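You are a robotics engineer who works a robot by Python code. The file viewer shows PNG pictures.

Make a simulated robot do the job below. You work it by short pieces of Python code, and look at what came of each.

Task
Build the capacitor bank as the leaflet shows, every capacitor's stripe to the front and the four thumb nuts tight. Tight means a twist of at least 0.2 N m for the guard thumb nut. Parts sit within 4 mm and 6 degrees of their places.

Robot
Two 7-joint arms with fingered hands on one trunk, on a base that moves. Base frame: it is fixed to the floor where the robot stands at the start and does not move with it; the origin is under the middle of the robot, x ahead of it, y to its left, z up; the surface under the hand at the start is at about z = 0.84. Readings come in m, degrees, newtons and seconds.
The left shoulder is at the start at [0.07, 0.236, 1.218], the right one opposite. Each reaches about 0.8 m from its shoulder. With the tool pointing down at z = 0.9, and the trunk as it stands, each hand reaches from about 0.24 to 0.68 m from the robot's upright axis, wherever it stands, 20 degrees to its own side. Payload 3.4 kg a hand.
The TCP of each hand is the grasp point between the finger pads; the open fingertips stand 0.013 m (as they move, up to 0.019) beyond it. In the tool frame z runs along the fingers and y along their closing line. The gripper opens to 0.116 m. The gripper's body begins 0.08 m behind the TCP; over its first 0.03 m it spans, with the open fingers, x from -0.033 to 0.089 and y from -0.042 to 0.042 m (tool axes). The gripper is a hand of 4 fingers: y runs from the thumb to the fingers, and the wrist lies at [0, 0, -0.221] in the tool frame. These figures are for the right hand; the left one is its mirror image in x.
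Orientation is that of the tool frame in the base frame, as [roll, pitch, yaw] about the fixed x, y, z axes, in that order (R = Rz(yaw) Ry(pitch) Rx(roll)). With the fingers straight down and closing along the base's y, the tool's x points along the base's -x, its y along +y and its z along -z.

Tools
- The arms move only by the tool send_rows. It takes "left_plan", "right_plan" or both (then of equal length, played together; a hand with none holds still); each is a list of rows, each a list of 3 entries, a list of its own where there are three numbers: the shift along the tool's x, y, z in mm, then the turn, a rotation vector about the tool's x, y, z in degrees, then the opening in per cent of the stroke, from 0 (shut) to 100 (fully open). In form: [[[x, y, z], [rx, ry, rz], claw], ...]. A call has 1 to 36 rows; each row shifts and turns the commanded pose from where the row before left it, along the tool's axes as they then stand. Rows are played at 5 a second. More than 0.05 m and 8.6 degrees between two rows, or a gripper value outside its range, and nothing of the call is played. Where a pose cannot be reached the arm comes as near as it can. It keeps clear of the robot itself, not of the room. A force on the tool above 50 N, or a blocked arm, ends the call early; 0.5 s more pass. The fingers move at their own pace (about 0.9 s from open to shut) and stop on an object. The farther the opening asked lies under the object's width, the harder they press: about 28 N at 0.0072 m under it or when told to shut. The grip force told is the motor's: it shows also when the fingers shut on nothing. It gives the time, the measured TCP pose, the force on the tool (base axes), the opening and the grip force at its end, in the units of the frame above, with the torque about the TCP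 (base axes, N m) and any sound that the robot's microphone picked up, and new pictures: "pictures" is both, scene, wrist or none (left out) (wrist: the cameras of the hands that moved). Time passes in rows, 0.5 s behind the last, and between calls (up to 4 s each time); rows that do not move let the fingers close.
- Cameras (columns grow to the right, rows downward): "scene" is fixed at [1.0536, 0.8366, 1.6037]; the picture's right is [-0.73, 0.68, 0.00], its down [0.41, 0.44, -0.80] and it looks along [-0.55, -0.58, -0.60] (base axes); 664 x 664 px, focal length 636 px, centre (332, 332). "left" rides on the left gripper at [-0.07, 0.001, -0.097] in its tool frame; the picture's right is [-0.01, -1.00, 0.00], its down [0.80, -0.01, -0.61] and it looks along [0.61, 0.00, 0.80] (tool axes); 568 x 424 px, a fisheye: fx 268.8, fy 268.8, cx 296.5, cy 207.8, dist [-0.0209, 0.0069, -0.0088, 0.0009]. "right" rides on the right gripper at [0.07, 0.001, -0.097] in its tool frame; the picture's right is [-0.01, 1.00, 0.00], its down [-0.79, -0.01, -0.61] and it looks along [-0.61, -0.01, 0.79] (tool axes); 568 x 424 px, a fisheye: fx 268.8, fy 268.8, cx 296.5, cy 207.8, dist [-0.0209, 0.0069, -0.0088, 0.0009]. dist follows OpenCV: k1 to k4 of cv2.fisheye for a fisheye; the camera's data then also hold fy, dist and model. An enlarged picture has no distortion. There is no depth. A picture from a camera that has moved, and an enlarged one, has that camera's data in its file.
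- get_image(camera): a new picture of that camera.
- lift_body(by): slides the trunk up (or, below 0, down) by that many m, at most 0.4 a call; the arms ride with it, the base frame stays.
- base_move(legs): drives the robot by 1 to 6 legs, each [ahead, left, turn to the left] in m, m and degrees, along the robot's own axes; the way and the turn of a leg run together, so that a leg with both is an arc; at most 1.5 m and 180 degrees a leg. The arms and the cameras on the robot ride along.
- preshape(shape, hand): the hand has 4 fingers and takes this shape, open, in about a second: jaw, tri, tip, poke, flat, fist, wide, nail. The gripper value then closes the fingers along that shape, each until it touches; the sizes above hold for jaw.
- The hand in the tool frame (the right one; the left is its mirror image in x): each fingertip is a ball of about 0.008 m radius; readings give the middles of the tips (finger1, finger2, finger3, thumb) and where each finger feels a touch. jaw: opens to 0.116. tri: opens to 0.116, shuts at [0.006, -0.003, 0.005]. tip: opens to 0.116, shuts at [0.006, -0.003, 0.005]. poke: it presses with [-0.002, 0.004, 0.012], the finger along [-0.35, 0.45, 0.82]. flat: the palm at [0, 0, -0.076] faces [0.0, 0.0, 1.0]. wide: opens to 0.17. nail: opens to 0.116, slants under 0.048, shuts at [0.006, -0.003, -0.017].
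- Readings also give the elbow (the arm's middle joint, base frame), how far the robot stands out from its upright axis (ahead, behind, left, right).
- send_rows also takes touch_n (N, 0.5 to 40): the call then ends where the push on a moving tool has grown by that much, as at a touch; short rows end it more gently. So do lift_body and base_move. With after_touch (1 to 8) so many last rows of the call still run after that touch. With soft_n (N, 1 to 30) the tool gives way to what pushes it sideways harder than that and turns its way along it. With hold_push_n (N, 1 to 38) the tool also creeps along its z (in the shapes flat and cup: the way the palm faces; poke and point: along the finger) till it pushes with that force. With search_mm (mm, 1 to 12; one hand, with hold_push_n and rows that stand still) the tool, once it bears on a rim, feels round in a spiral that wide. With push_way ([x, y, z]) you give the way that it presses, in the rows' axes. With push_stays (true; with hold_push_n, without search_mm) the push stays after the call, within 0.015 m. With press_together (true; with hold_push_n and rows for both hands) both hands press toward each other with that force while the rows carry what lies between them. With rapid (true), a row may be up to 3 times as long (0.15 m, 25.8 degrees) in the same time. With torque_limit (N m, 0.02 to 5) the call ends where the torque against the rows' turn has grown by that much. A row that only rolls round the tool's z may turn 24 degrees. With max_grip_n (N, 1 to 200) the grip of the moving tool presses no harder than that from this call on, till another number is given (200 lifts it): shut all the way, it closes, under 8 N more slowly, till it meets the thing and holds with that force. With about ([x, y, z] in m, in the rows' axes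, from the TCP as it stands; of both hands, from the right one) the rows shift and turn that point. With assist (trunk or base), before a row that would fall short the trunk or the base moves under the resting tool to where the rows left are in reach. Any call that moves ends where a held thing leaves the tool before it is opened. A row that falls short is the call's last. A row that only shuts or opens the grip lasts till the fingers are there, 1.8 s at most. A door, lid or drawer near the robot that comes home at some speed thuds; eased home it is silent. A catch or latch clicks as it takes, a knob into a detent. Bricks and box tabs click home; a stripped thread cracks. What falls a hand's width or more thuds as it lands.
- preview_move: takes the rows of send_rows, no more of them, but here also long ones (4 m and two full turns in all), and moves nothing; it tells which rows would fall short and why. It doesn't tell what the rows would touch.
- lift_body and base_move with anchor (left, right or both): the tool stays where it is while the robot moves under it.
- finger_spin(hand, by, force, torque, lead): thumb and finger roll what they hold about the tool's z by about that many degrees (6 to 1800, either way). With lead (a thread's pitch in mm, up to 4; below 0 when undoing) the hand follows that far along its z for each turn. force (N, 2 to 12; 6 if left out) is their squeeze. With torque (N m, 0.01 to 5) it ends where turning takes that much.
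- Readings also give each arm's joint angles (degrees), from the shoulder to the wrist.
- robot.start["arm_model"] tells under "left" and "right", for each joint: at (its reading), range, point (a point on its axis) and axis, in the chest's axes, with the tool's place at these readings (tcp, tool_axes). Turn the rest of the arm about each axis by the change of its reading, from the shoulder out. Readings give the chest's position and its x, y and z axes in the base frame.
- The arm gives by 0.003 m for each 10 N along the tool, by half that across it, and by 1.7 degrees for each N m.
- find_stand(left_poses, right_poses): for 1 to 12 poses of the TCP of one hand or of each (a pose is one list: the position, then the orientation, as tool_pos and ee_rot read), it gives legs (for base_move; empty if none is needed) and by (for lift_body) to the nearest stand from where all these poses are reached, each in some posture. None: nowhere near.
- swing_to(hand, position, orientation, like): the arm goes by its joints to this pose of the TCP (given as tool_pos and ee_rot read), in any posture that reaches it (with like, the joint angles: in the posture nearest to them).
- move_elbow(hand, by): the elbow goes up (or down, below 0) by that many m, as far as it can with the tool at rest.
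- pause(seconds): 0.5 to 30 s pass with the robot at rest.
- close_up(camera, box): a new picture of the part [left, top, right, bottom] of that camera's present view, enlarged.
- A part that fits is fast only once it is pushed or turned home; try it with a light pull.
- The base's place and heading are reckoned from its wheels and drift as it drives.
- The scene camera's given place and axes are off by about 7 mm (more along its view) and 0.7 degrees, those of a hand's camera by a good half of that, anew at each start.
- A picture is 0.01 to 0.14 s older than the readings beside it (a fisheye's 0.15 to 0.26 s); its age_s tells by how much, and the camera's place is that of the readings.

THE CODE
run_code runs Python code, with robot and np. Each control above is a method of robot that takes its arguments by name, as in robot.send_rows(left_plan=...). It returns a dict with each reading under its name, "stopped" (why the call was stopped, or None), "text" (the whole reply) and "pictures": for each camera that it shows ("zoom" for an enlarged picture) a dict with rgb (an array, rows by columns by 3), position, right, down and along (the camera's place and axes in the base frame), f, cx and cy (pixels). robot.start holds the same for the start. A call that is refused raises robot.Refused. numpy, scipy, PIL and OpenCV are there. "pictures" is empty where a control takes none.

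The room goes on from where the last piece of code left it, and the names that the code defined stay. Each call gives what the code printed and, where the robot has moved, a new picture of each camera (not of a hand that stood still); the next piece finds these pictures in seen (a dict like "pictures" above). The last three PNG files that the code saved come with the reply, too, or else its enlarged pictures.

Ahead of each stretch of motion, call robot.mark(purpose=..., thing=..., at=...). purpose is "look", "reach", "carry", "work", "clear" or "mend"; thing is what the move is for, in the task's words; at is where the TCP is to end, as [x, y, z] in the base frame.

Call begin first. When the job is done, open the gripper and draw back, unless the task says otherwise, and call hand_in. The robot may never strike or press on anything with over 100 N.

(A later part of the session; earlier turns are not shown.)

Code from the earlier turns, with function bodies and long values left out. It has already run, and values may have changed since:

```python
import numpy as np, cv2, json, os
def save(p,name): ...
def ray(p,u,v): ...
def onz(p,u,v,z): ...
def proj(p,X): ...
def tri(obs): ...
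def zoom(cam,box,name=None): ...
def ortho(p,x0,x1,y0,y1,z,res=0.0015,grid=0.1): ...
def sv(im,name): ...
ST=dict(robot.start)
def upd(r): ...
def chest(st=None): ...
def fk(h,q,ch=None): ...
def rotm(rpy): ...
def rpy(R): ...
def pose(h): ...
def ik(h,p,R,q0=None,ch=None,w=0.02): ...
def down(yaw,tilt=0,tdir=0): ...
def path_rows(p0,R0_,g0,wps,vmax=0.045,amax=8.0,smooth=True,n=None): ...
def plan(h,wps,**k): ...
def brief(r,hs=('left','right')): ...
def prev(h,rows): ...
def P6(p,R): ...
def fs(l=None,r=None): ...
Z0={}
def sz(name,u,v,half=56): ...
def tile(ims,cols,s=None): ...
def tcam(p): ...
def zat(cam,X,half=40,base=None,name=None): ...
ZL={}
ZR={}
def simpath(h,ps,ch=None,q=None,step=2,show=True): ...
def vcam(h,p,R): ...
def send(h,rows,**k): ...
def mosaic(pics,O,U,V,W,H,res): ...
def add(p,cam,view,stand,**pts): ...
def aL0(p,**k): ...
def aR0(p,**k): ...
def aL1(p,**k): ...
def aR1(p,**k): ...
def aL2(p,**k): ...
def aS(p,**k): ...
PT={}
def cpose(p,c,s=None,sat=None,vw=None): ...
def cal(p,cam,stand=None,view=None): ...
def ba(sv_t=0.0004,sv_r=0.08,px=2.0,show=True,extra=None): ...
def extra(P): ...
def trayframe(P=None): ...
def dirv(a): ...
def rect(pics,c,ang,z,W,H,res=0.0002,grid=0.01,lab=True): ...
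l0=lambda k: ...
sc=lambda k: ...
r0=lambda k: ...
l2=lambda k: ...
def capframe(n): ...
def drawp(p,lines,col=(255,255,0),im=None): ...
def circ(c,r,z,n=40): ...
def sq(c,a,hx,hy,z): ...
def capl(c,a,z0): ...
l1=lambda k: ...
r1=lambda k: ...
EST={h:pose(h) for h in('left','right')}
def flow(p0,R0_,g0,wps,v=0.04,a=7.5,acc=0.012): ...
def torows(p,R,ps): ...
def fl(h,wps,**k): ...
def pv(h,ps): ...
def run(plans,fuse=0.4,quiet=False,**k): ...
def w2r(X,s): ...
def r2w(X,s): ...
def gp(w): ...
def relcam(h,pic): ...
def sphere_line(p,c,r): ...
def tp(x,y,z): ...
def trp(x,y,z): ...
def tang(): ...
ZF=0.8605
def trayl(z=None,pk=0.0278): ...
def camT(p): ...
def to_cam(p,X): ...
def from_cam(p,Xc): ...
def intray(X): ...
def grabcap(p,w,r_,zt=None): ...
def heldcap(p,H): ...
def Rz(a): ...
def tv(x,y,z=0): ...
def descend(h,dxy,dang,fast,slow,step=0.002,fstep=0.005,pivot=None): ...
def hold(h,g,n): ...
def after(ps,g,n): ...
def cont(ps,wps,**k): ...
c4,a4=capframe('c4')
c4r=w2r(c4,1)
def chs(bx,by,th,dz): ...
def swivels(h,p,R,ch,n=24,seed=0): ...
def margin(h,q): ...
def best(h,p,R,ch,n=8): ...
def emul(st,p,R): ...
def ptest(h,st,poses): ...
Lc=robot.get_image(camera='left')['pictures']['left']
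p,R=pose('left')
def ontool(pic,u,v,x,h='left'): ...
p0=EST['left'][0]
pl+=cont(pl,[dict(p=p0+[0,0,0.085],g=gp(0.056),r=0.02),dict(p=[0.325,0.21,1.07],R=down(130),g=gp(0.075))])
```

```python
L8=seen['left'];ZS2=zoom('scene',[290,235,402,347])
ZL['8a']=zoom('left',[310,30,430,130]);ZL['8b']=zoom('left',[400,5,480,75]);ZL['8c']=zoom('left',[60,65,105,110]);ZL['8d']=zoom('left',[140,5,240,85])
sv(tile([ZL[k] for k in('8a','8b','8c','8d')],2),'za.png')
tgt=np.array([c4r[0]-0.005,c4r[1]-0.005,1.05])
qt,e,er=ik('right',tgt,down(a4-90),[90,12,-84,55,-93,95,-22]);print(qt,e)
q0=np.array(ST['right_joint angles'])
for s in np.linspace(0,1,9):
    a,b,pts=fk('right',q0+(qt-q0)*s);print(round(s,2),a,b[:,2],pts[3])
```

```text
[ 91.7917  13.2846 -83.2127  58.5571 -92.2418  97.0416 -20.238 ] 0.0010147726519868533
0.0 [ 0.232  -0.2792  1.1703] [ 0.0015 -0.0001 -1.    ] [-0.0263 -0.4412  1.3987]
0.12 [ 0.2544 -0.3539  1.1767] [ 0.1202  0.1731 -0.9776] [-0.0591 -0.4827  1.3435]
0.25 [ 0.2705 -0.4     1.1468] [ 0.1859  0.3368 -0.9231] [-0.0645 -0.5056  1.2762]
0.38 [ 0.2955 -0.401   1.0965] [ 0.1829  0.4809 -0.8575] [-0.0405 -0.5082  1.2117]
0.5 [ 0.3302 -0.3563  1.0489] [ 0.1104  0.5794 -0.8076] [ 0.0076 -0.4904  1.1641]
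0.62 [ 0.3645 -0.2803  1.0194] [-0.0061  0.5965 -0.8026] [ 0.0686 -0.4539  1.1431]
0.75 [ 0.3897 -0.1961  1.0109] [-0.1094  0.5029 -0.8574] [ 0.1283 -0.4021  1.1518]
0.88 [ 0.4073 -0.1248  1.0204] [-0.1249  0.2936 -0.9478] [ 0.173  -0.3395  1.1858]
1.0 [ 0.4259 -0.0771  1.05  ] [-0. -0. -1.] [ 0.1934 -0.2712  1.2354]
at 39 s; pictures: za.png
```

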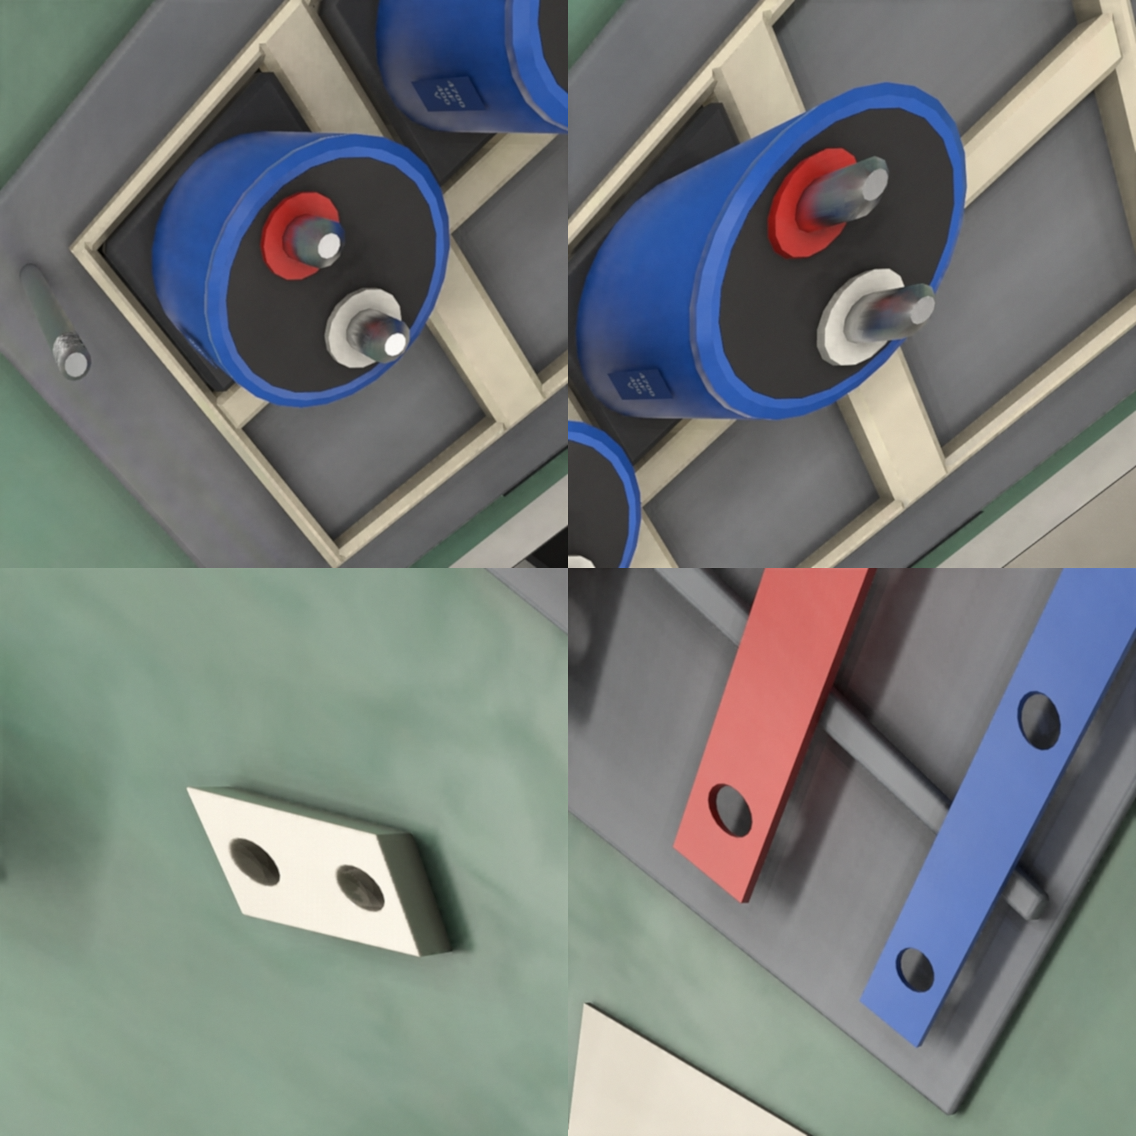

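```python
add(ZL['8a'],'left','L8',1,PBL=(75,364),BLr=(329,245),BLw=(395,342));add(ZL['8b'],'left','L8',1,BMr=(307,184),BMw=(355,310))
add(ZL['8c'],'left','L8',1,b1f=(255,294),b1n=(360,320));add(ZL['8d'],'left','L8',1,Red1=(162,242),Blue1=(347,402),Blue2=(471,152))
aS(Z0['blk1'],b1n=(347,288),b1f=(317,355));aS(ZS2,BMr=(252,194),BMw=(306,171),BLr=(393,278),BLw=(447,253),PBL=(437,310))
tgt[2]=1.07
robot.mark(purpose='reach',thing='capacitor',at=[float(c4r[0]),float(c4r[1]),0.915])
r=upd(robot.swing_to(hand='right',position=[float(x) for x in tgt],orientation=[180,0,float(a4-90)],like=[float(x) for x in qt]));brief(r)
EST['right']=(tgt*0.5+0.5*pose('right')[0],down(a4-90))
R9=robot.get_image(camera='right')['pictures']['right']
ZR['9a']=zat('right',w2r(c4,1),45,R9);ZR['9b']=zat('right',w2r(PT['PBR'],1),40,R9);ZR['9c']=zat('right',w2r((PT['S3']+PT['S2'])/2,1),60,R9);ZR['9d']=zat('right',trp(0.034,0.035,0.957),50,R9)
sv(tile([ZR[k] for k in('9a','9b','9c','9d')],2),'za.png')
```

```text
t 42.8 stopped: None
left [0.3242, 0.2111, 1.0683] [179.9, 0.3, 130.1] F [0.1, 0.1, -0.5] T [-0.03, -0.01, 0.02] w 0.0734 gf 0.0 q [90.1, 50.4, -78.0, 102.8, -87.6, 101.4, -87.4] elb [0.1159, 0.4279, 1.227]
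right [0.4257, -0.0771, 1.0705] [179.9, -0.2, -24.4] F [0.2, -0.2, 0.0] T [-0.01, -0.01, 0.01] w 0.1157 gf 0.1 q [93.4, 13.5, -81.3, 59.2, -92.3, 99.7, -19.9] elb [0.1917, -0.2709, 1.2409]
at 43 s; pictures: scene, right, za.png
```

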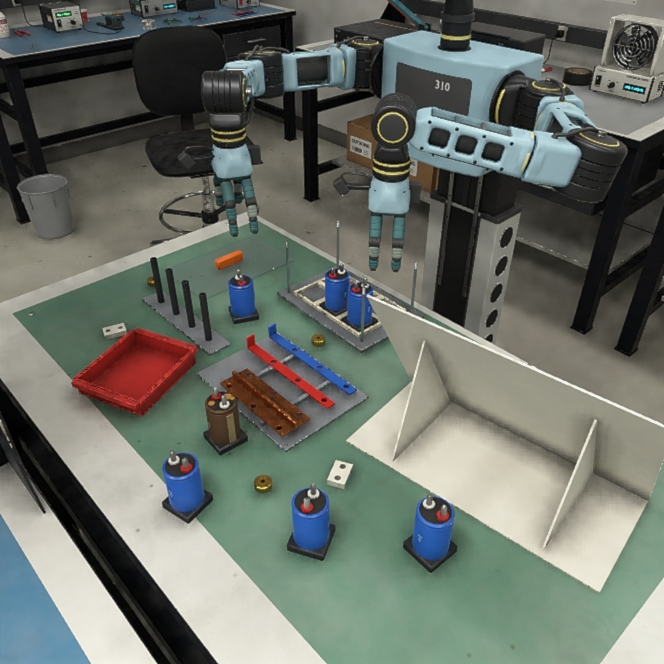

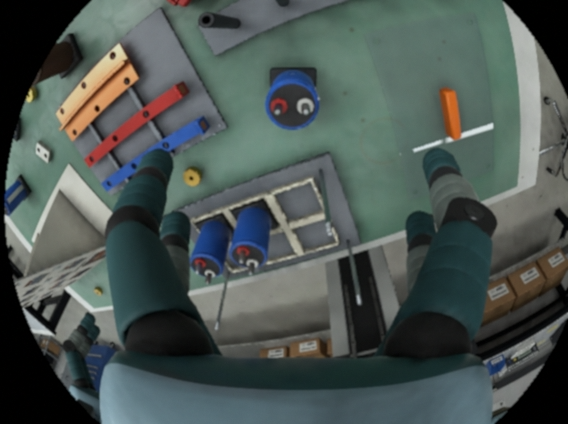

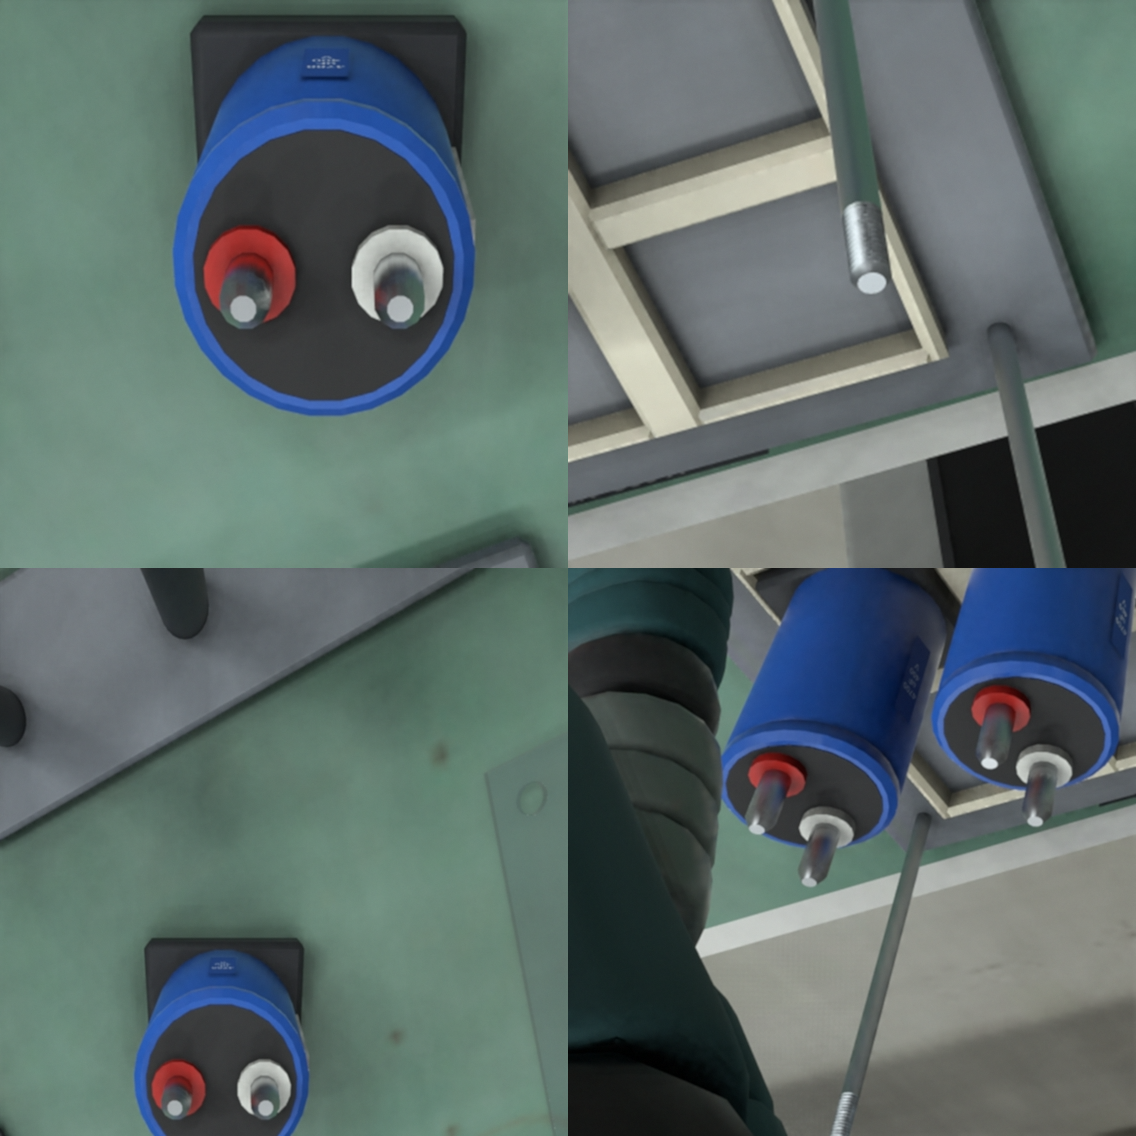

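```python
def aV(p,cam,view,stand,**k): add(p,cam,view,stand,**k)
aV(ZR['9a'],'right','R9',1,c4r=(243,308),c4w=(400,308));aV(ZR['9b'],'right','R9',1,PBR=(303,282));aV(ZR['9c'],'right','R9',1,GFL=(532,230),c4r=(175,540),c4w=(265,540))
aV(ZR['9d'],'right','R9',1,BLr=(189,261),BLw=(241,314),BMr=(422,195),BMw=(467,253))
ba(extra=extra,sv_t=0.0008,sv_r=0.12)
TC,TA,_a,_b=trayframe();print(TC,TA)
for n in('BLr','BLw','BMr','BMw'): print(n,intray(PT[n]))
c4,a4=capframe('c4');c4r=w2r(c4,1);print(c4r,a4)
ZT=float(np.mean([PT[k][2] for k in('c4r','c4w','c5r','c5w','c6r','c6w')])-0.105);print(ZT)
pr=fl('right',[dict(p=[c4r[0],c4r[1],0.99],R=down(a4-90),g=gp(0.075),r=0.02),dict(p=[c4r[0],c4r[1],ZT+0.075],v=0.025)])
if pv('right',pr):
    r=run({'right':pr+after(pr,gp(0.024),3)},max_grip_n=20)
    ZR['10']=zoom('right',[176,60,416,300],'za.png')
```

```text
rms px 0.8127426895031244 bad []
left [ 0.1 -3.   1.8] [-0.42  0.49 -0.15] sd [0.7 1.3 1.3] [0.09 0.12 0.11]
right [-1.9 -0.7 -0.8] [-0.05  0.16 -0.2 ] sd [1.2 1.4 1.5] [0.14 0.16 0.14]
scene [ 0.4 -2.3  0.5] [0.46 0.46 0.14] sd [3.1 2.7 2.3] [0.11 0.14 0.1 ]
stand 1 [ 2.1 -0.2] 0.02
stand 2 [-6.1  0.5] -0.02
view L2 [ 1.4 -0.2 -0.1] [-0.07 -0.11 -0.03]
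view L3 [-0.5 -0.1 -0.2] [0.01 0.   0.04]
view L4 [-0.4 -0.6 -0.4] [-0.02  0.01  0.01]
view L7 [ 0.4  0.5 -0.5] [ 0.   -0.02 -0.02]
view L8 [-0.8  0.  -0.8] [ 0.01  0.06 -0.07]
view R0 [ 0.1  0.5 -0.8] [ 0.05  0.05 -0.02]
view R1 [-0.2 -0.3  1.1] [-0.01 -0.09  0.  ]
view R9 [ 0.2  0.4 -0.2] [ 0.01 -0.04  0.06]
[0.2553 0.0551 0.9782] -2.6002607000929165
BLr [0.0464 0.0692 0.9585]
BLw [0.0227 0.0693 0.9586]
BMr [0.0463 0.0004 0.9588]
BMw [0.0223 0.0005 0.9588]
[ 0.4315 -0.0747  0.9464] 65.46613658447029
0.8415620980517647
7 rows; every row is in reach
right err mm [ 0.5 -1.  -0.3] deg [-0.13 -0.05  0.23]
t 46.8 stopped: None
right [0.432, -0.0757, 0.9163] [179.9, -0.1, -24.3] F [-0.6, 0.9, -0.1] T [0.0, 0.01, 0.01] w 0.0369 gf 13.6 q [79.6, 11.7, -87.7, 55.1, -98.7, 84.3, -22.0] elb [0.1862, -0.2646, 1.175]
['left_mean force: [0.28, -0.03, 0.33]', 'right_mean force: [0.62, 0.13, -0.03]', 'right_touch: [[0.0152, 0.0201, 0.0046], [-0.015, 0.0187, 0.003], [-0.016, -0.0188, 0.0028], [0.0161, -0.0213, 0.0038]]', "right joints allow a turn about the tool's z of: [190.0, -150.0]"]
at 47 s; pictures: scene, right, za.png
```

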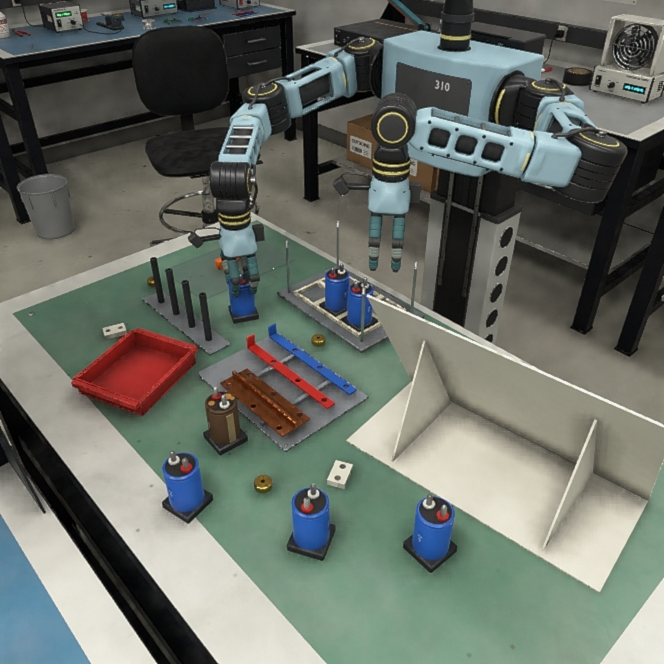

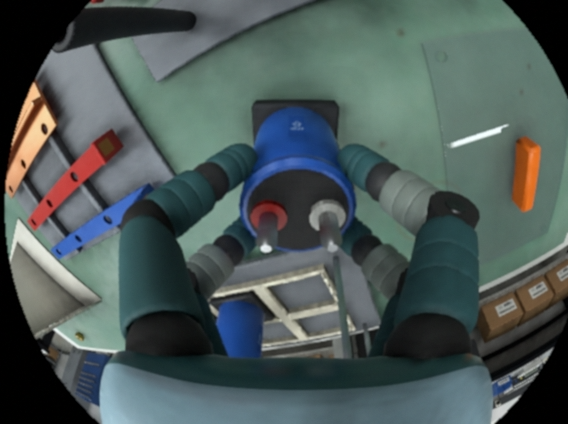

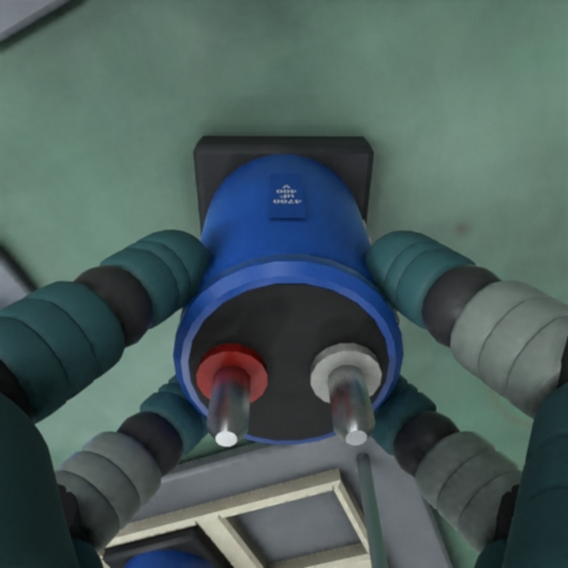

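```python
aV(ZR['10'],'right','R10',1,c4r=(226,438),c4w=(356,438))
ba(extra=extra,sv_t=0.0008,sv_r=0.12,show=False);TC,TA,_a,_b=trayframe()
p10=cal(ZR['10'],'right',1,'R10');H4=grabcap(p10,(356,438),(226,438),PT['c4r'][2]-0.105)
f,c,hh=from_cam(p10,H4);ah=np.degrees(np.arctan2(*(hh-f)[1::-1]));rel=rpy(EST['right'][1])[2]-ah;print(rel,w2r(f,1)-EST['right'][0])
p0=EST['right'][0];yaw=tang()+rel
pr=fl('right',[dict(p=p0+[0,0,0.05],r=0.03),dict(p=trp(0.125,-0.07,1.01),R=down(yaw),r=0.02),dict(p=trp(0.034,-0.07,1.0),r=0.025),dict(p=trp(0.034,-0.07,0.952),v=0.02)])
if pv('right',pr):
    robot.mark(purpose='carry',thing='capacitor',at=[float(x) for x in trp(0.034,-0.07,0.928)])
    r=run({'right':pr})
    A=[zoom('right',b) for b in([176,60,416,300],[226,10,366,150],[320,10,450,140],[236,50,356,170],[330,80,450,200])]
    pics=[cal(p,'right',1) for p in A]
    sv(rect(pics,tp(0,-0.07,0),TA,ZF,0.13,0.16,res=0.00015,grid=0.01),'za.png');save(A[0],'zb.png')
    f,c,a=heldcap(pics[0],H4);print('cam',intray(pics[0]['position']))
```

```text
terminal gap 0.02403 heading 65.3
-89.73933852351922 [-0.0002  0.0002 -0.075 ]
16 rows; every row is in reach
right err mm [0.  0.8 1.4] deg [-0.1   0.1   0.06]
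t 50.4 stopped: None
right [0.2839, -0.0157, 0.9534] [179.9, -0.1, -92.3] F [-0.5, 0.3, -1.9] T [0.04, -0.02, 0.0] w 0.0364 gf 20.6 q [80.3, 20.7, -87.5, 97.7, -99.2, 90.3, 79.1] elb [0.1849, -0.3038, 1.1792]
['right_touch: [[0.0159, 0.0202, 0.0028], [-0.0146, 0.018, 0.003], [-0.0163, -0.0191, 0.0026], [0.0161, -0.0202, 0.0031]]', "right joints allow a turn about the tool's z of: [90.0, -250.0]"]
foot [ 34.1 -72.1 878.4] tips [ 34.  -71.8 983.4] heading rel tray -0.1
cam [ 0.0352 -0.1415  1.0508]
at 50 s; pictures: scene, right, za.png, zb.png
```

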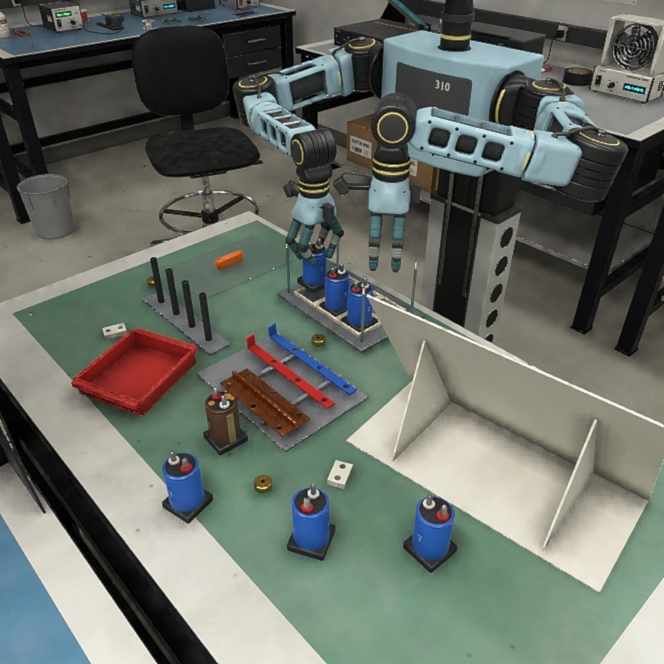

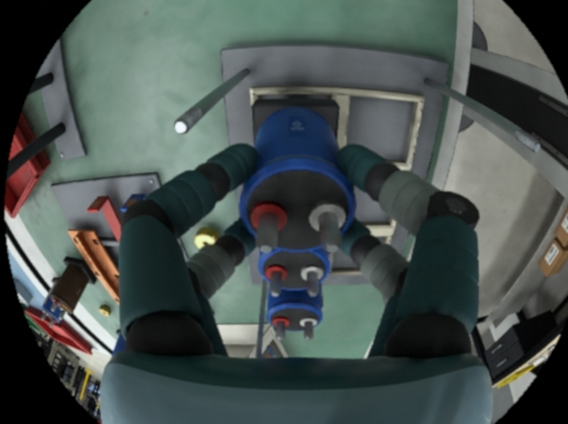

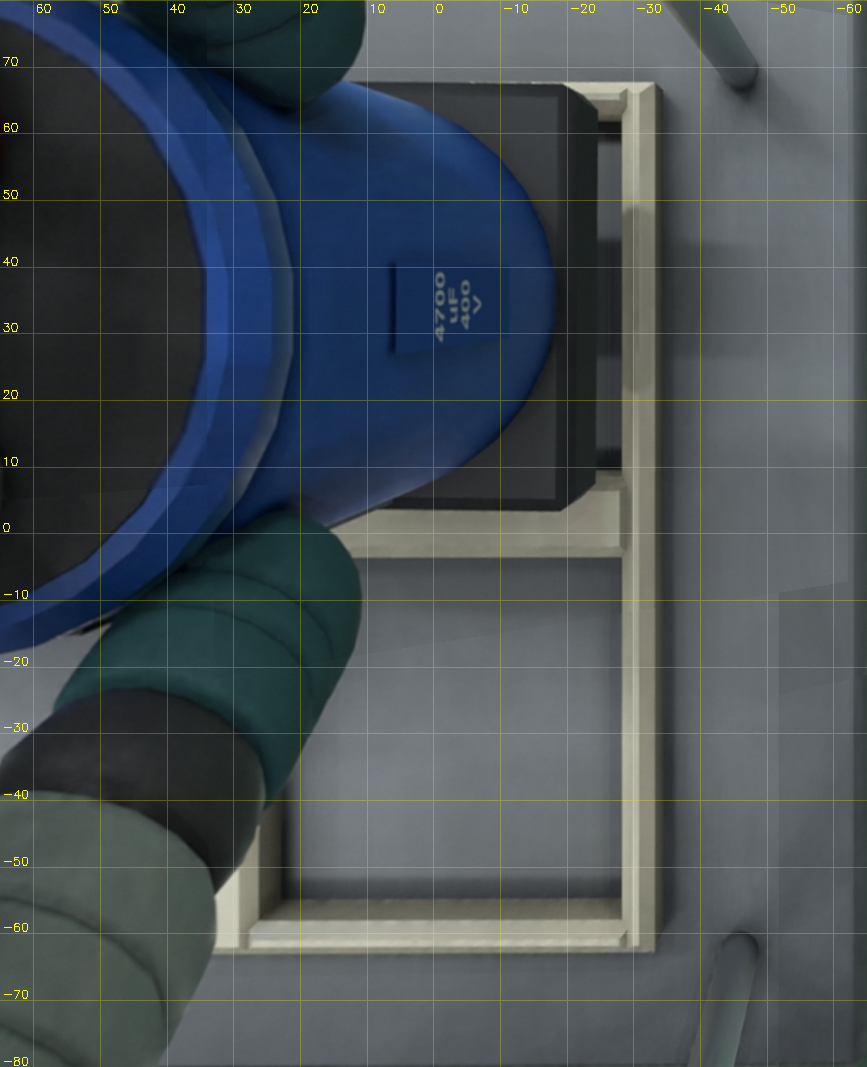

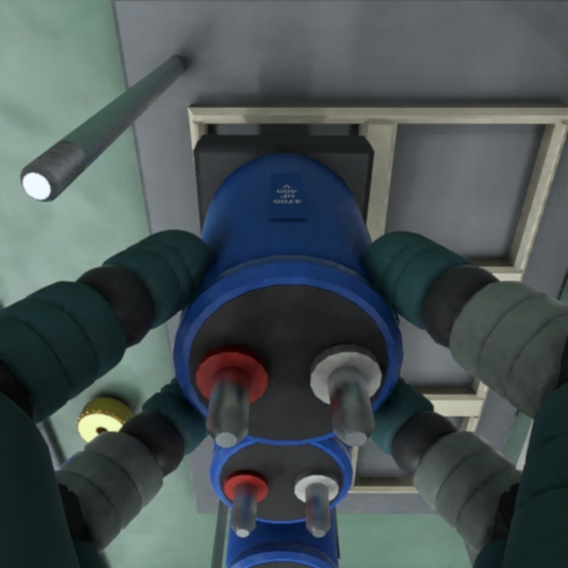

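```python
B=[zoom('right',b) for b in([150,95,220,165],[495,110,565,180],[260,255,330,345],[385,70,455,140])]
sv(tile(B,2),'za.png')
```

```text
at 50 s; pictures: za.png
```

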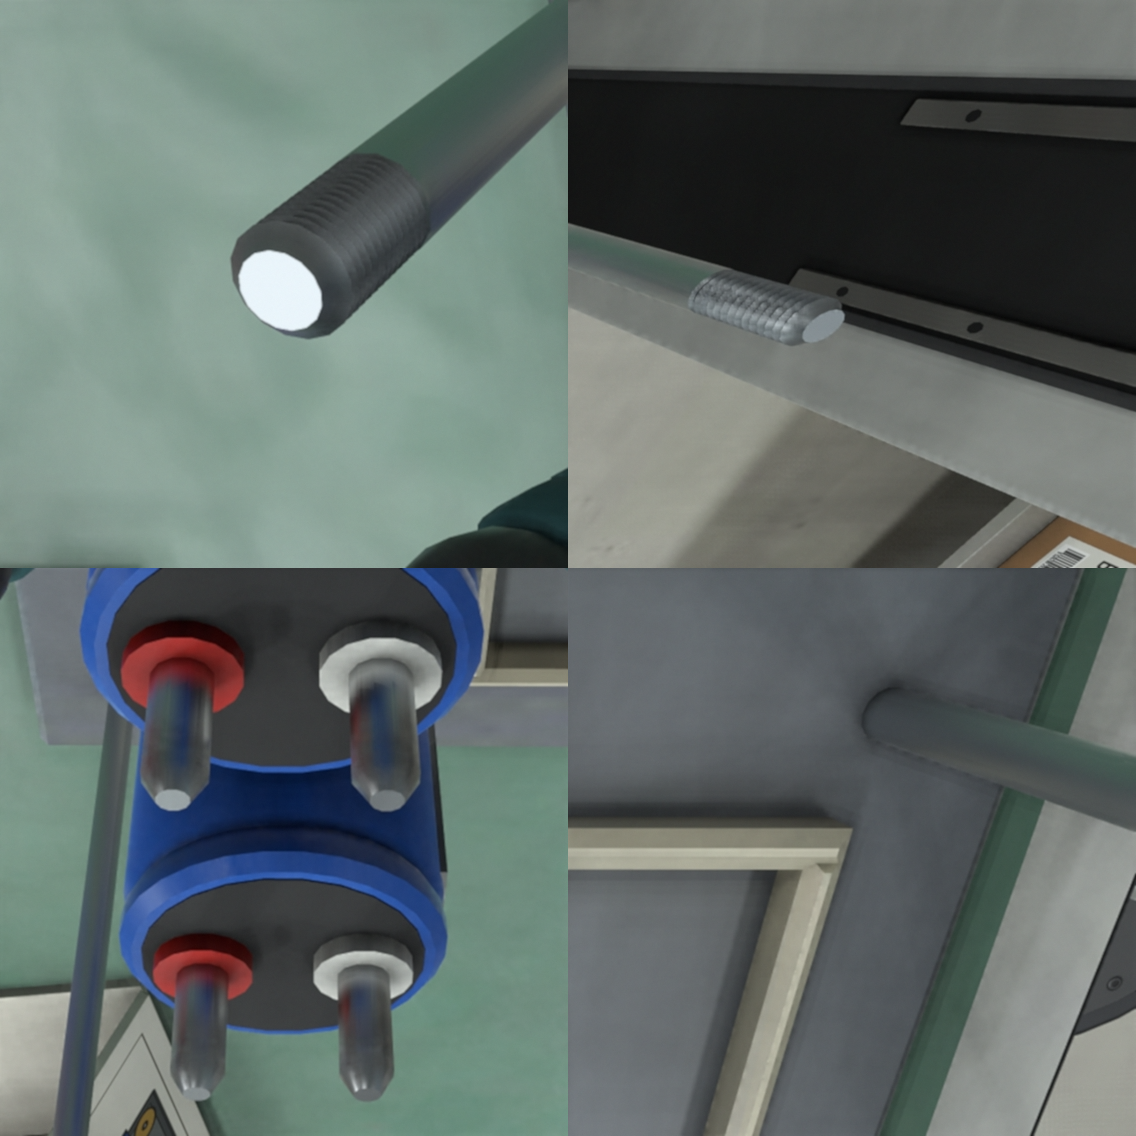

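```python
aV(B[0],'right','R11',1,PBR=(280,290));aV(B[1],'right','R11',1,PFR=(256,326));aV(B[2],'right','R11',1,BMr=(173,231),BMw=(388,231),BLr=(197,526),BLw=(369,526))
ba(extra=extra,sv_t=0.0008,sv_r=0.12);TC,TA,_a,_b=trayframe();print(TC,TA,_a,_b)
p10=cal(ZR['10'],'right',1,'R10');H4=grabcap(p10,(356,438),(226,438),PT['c4r'][2]-0.105)
pics=[cal(p,'right',1,'R11') for p in A]
f,c,a=heldcap(pics[0],H4);print('cam',intray(pics[0]['position']))
sv(rect(pics,tp(0,-0.07,0),TA,ZF,0.13,0.16,res=0.00015,grid=0.01),'za.png')
```

```text
rms px 0.8468452937669645 bad []
left [ 0.  -3.7  2. ] [-0.4   0.44 -0.1 ] sd [0.6 1.2 1.3] [0.09 0.12 0.11]
right [-0.9 -0.5 -1.1] [ 0.04  0.06 -0.16] sd [0.9 1.3 1.4] [0.13 0.14 0.13]
scene [-0.2 -1.9 -0.7] [0.43 0.49 0.19] sd [3.  2.6 2.2] [0.1  0.14 0.1 ]
stand 1 [2.2 1. ] 0.02
stand 2 [-6.2  0.5] -0.01
view L4 [-0.3 -0.6 -0.5] [-0.03  0.01  0.01]
view L7 [ 0.4  0.3 -0.6] [-0.   -0.02 -0.02]
view L8 [-0.9 -0.2 -0.8] [-0.01  0.07 -0.06]
view R0 [ 0.2  0.3 -1.3] [ 0.    0.02 -0.02]
view R1 [-0.1 -0.4  0.9] [-0.03 -0.1  -0.01]
view R10 [ 0.7  0.4 -0.6] [ 0.01 -0.03 -0.02]
view R11 [-0.7  0.4  2.7] [ 0.01  0.06 -0.  ]
view R9 [ 0.2  0.  -0.6] [-0.01 -0.06  0.07]
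[0.2553 0.0557 0.9773] -2.6672722111125315 0.1400495152234762 0.22923995536806227
terminal gap 0.02418 heading 65.29
foot [ 32.  -70.9 881. ] tips [ 32.1 -70.7 986. ] heading rel tray -0.04
cam [ 0.0332 -0.1407  1.054 ]
at 50 s; pictures: za.png
```

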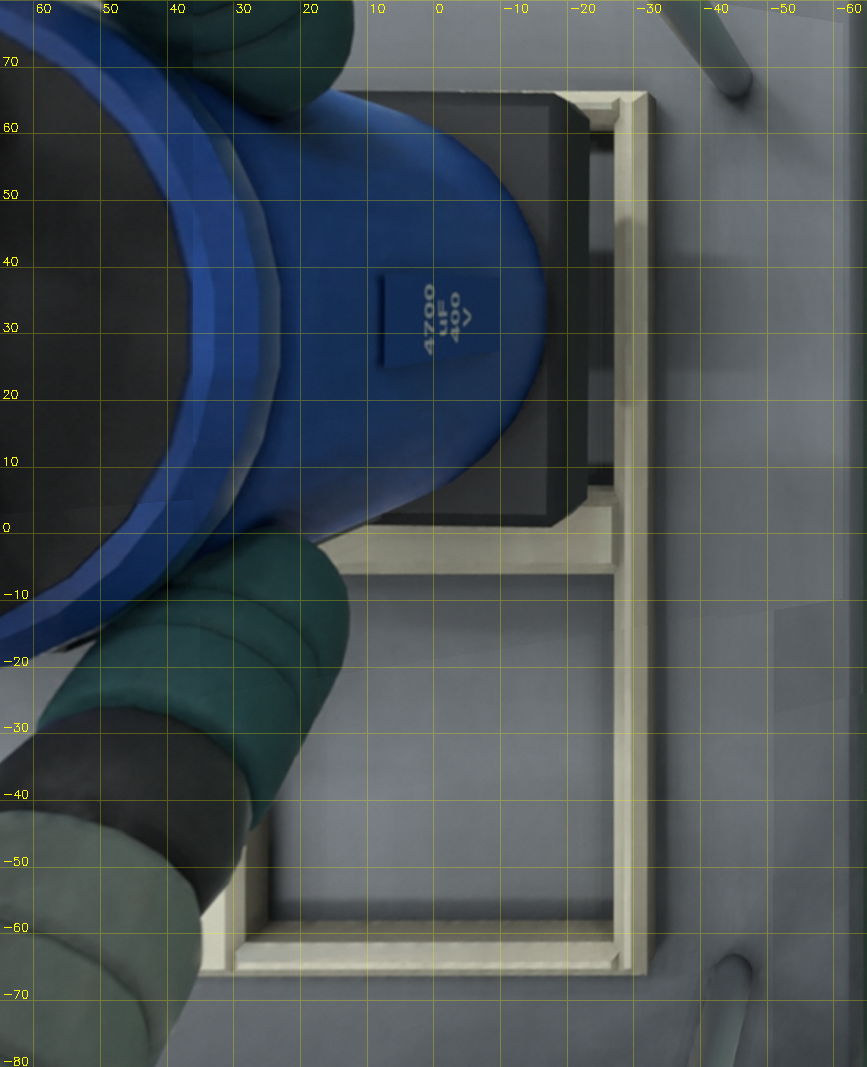

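```python
z0=EST['right'][0][2]
ps=descend('right',tv(0.0006,0.0017),0.1,0.017,0.012)
r=run({'right':ps},touch_n=5);print('went down',z0-r['right_tool_pos'][2])
zoom('right',[236,50,356,170],'za.png');ZS=zoom('scene',[270,225,382,337],'zb.png')
```

```text
right err mm [-0.8  0.   2.6] deg [ 0.05  0.16 -0.06]
t 53.1 stopped: stopped in row 10 (right hand): the force on the tool changed by as much as was asked; the commanded pose now lies on the row's line, as far along as the tool got
right [0.2838, -0.0145, 0.9262] [179.8, 0.0, -92.3] F [0.8, 1.1, 0.7] T [0.04, 0.04, -0.01] w 0.0364 gf 20.2 q [78.1, 20.1, -89.3, 96.0, -101.5, 87.7, 78.4] elb [0.1809, -0.3025, 1.1676]
['right_touch: [[0.0159, 0.0198, 0.0032], [-0.0146, 0.0186, 0.0028], [-0.0161, -0.0193, 0.0029], [0.0161, -0.0198, 0.0029]]', "right joints allow a turn about the tool's z of: [110.0, -250.0]", "stopped in row 10 (right hand): the force on the tool changed by as much as was asked; the commanded pose now lies on the row's line, as far along as the tool got"]
went down 0.02635999999999994
at 53 s; pictures: scene, right, za.png, zb.png
```

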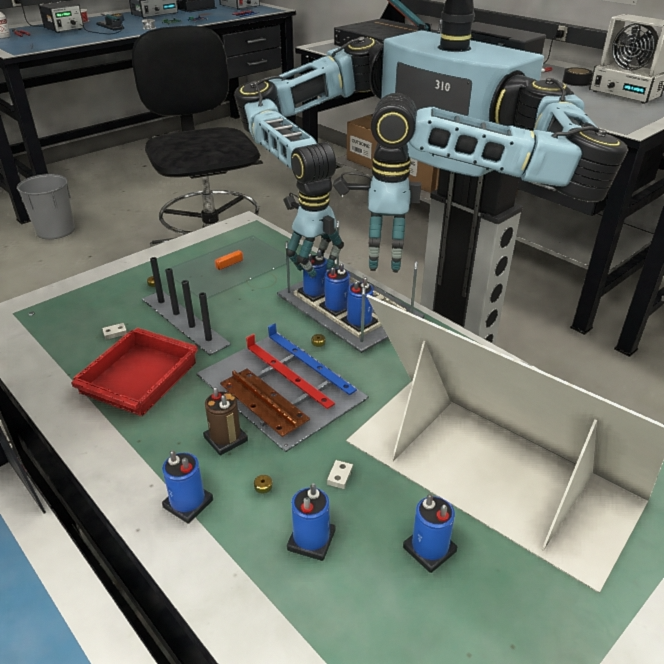

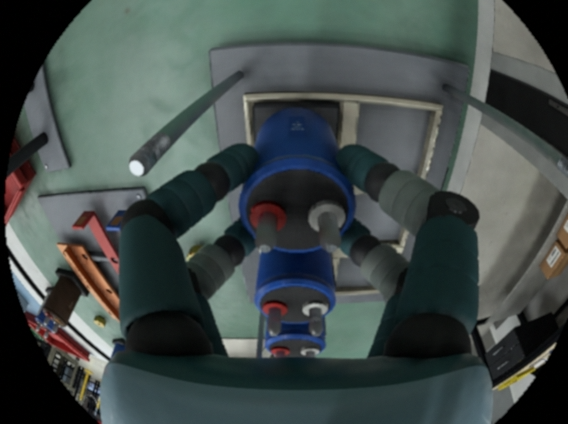

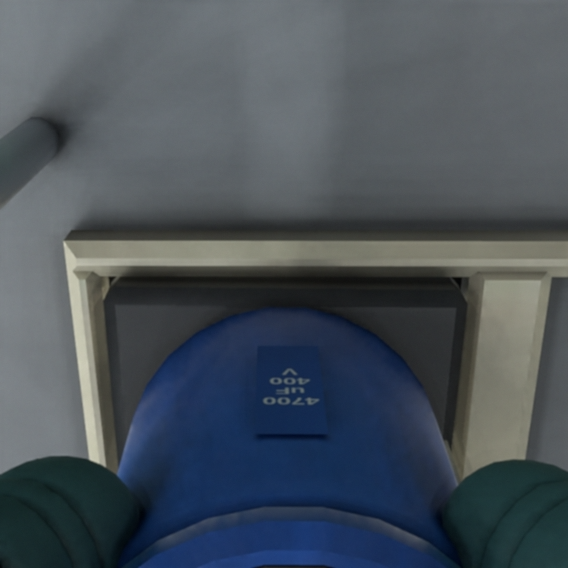

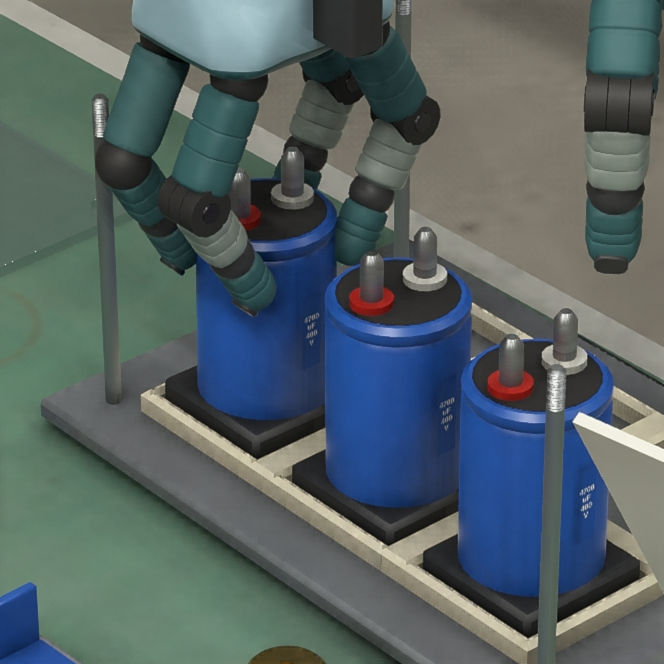

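```python
p0=EST['right'][0]
pr=hold('right',gp(0.052),2)
pr+=cont(pr,[dict(p=p0+[0,0,0.09],g=gp(0.056),r=0.02),dict(p=[0.21,-0.33,1.05],R=down(-76),g=100)])
if pv('right',pr):
    robot.mark(purpose='clear',thing='capacitor',at=[float(x) for x in pr[-1][0]])
    r=run({'right':pr})
    ZS3=zoom('scene',[275,225,387,337],'za.png')
    c1,a1=capframe('c1')
    robot.mark(purpose='reach',thing='capacitor',at=[float(c1[0]),float(c1[1]),0.92])
    r=upd(robot.lift_body(by=0.08));brief(r);print(r['chest position'])
```

```text
15 rows; every row is in reach
right err mm [-0.9 -0.4  0.4] deg [ 0.1   0.02 -0.1 ]
t 58.0 stopped: None
right [0.2091, -0.3304, 1.0504] [-180.0, 0.1, -76.1] F [0.0, 0.0, 0.3] T [0.0, -0.01, -0.02] w 0.1161 gf 0.0 q [81.8, 86.9, -71.6, 128.0, -83.9, 98.1, 27.7] elb [-0.0353, -0.5064, 1.2232]
["right joints allow a turn about the tool's z of: [140.0, -200.0]"]
t 59.4 stopped: None
left [0.3245, 0.2091, 1.1479] [179.8, 0.3, 130.1] F [0.1, 0.5, -0.2] T [0.0, -0.02, 0.01] w 0.0734 gf 0.1 q [90.4, 50.2, -78.7, 102.4, -87.5, 100.9, -87.6] elb [0.1175, 0.4298, 1.3094]
right [0.2109, -0.3299, 1.1287] [-180.0, 0.1, -76.1] F [-0.2, 0.2, -0.7] T [-0.02, 0.01, 0.03] w 0.1161 gf 0.1 q [83.1, 86.8, -73.2, 128.0, -84.1, 97.8, 27.7] elb [-0.0344, -0.5085, 1.3078]
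[-0.1481, -0.0016, 1.3027]
at 59 s; pictures: scene, right, left, za.png
```

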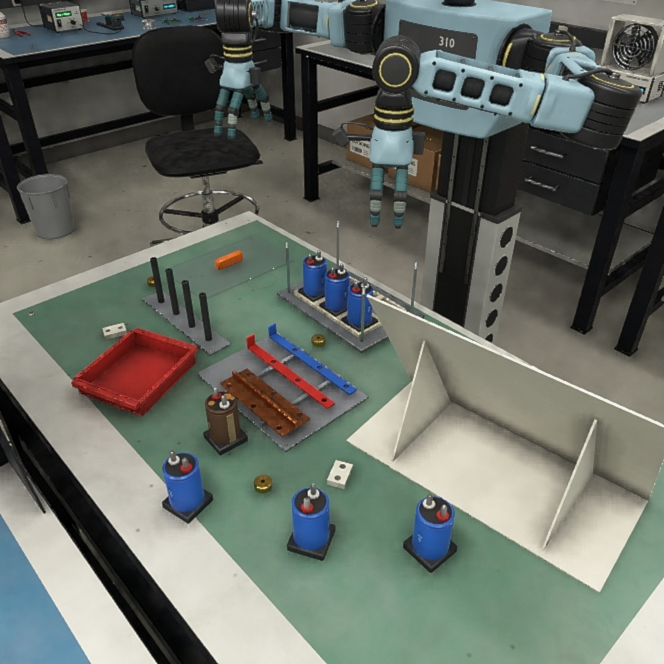

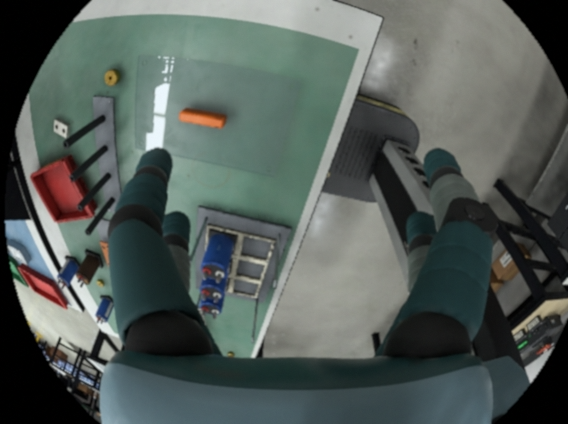

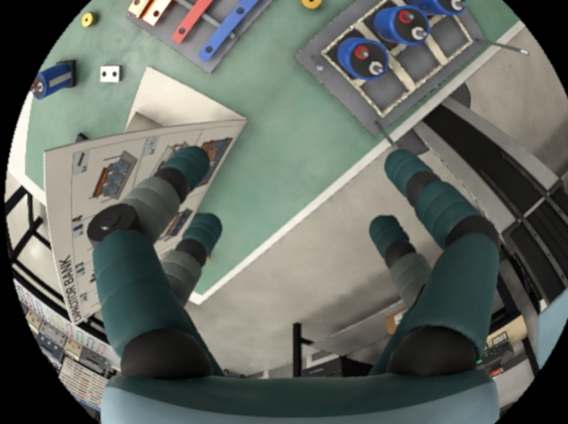

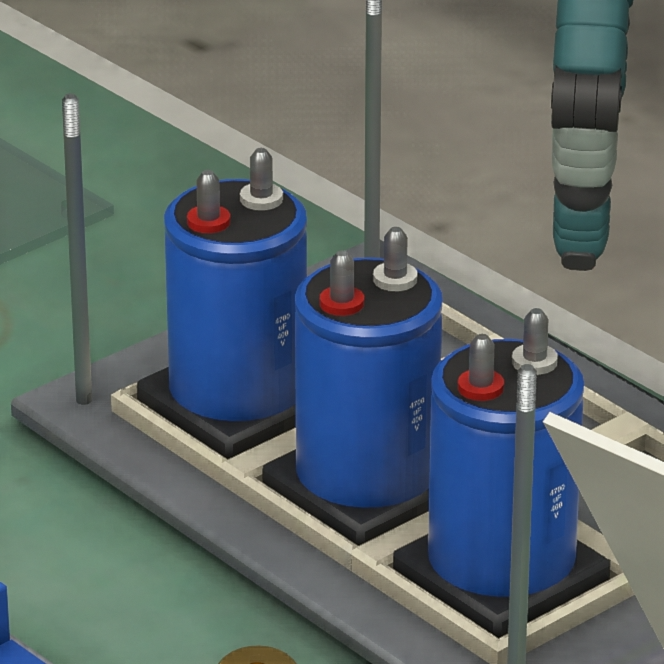

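```python
def arcleg(x,y,th):
    cx,cy,ct=ST['robot x, y, heading'];dth=th-ct;h=np.radians(dth)/2
    d=Rz(-ct-dth/2)@np.array([x-cx,y-cy,0])/(np.sin(h)/h if abs(h)>1e-6 else 1)
    return [float(d[0]),float(d[1]),float(dth)]
leg=arcleg(0.063,0.27,-40);print(leg)
r=upd(robot.base_move(legs=[leg]));brief(r);print(r['robot x, y, heading'],r['chest position'],r['chest axes']);print([l for l in r['text'].split('\n') if l.split(':')[0] not in robot.start])
```

```text
[0.11115233560107873, 0.33220925397292017, -40.3]
t 62.2 stopped: None
left [0.5624, 0.116, 1.1484] [179.9, 0.2, 89.6] F [-0.5, 1.2, 0.4] T [-0.01, -0.02, 0.0] w 0.0734 gf 0.1 q [90.5, 50.2, -78.7, 102.4, -87.4, 101.0, -87.6] elb [0.5452, 0.4182, 1.3122]
right [0.125, -0.2176, 1.1303] [179.9, 0.2, -116.7] F [-0.4, -0.5, 0.0] T [0.01, 0.01, 0.01] w 0.1161 gf 0.1 q [83.2, 86.9, -73.1, 128.2, -84.0, 98.0, 27.8] elb [-0.1797, -0.198, 1.308]
[0.0643, 0.2651, -40.2] [0.0672, 0.263, 1.3019] [[0.7616, -0.648, -0.0028], [0.648, 0.7616, -0.0002], [0.0023, -0.0016, 1.0]]
[]
at 62 s; pictures: scene, right, left
```

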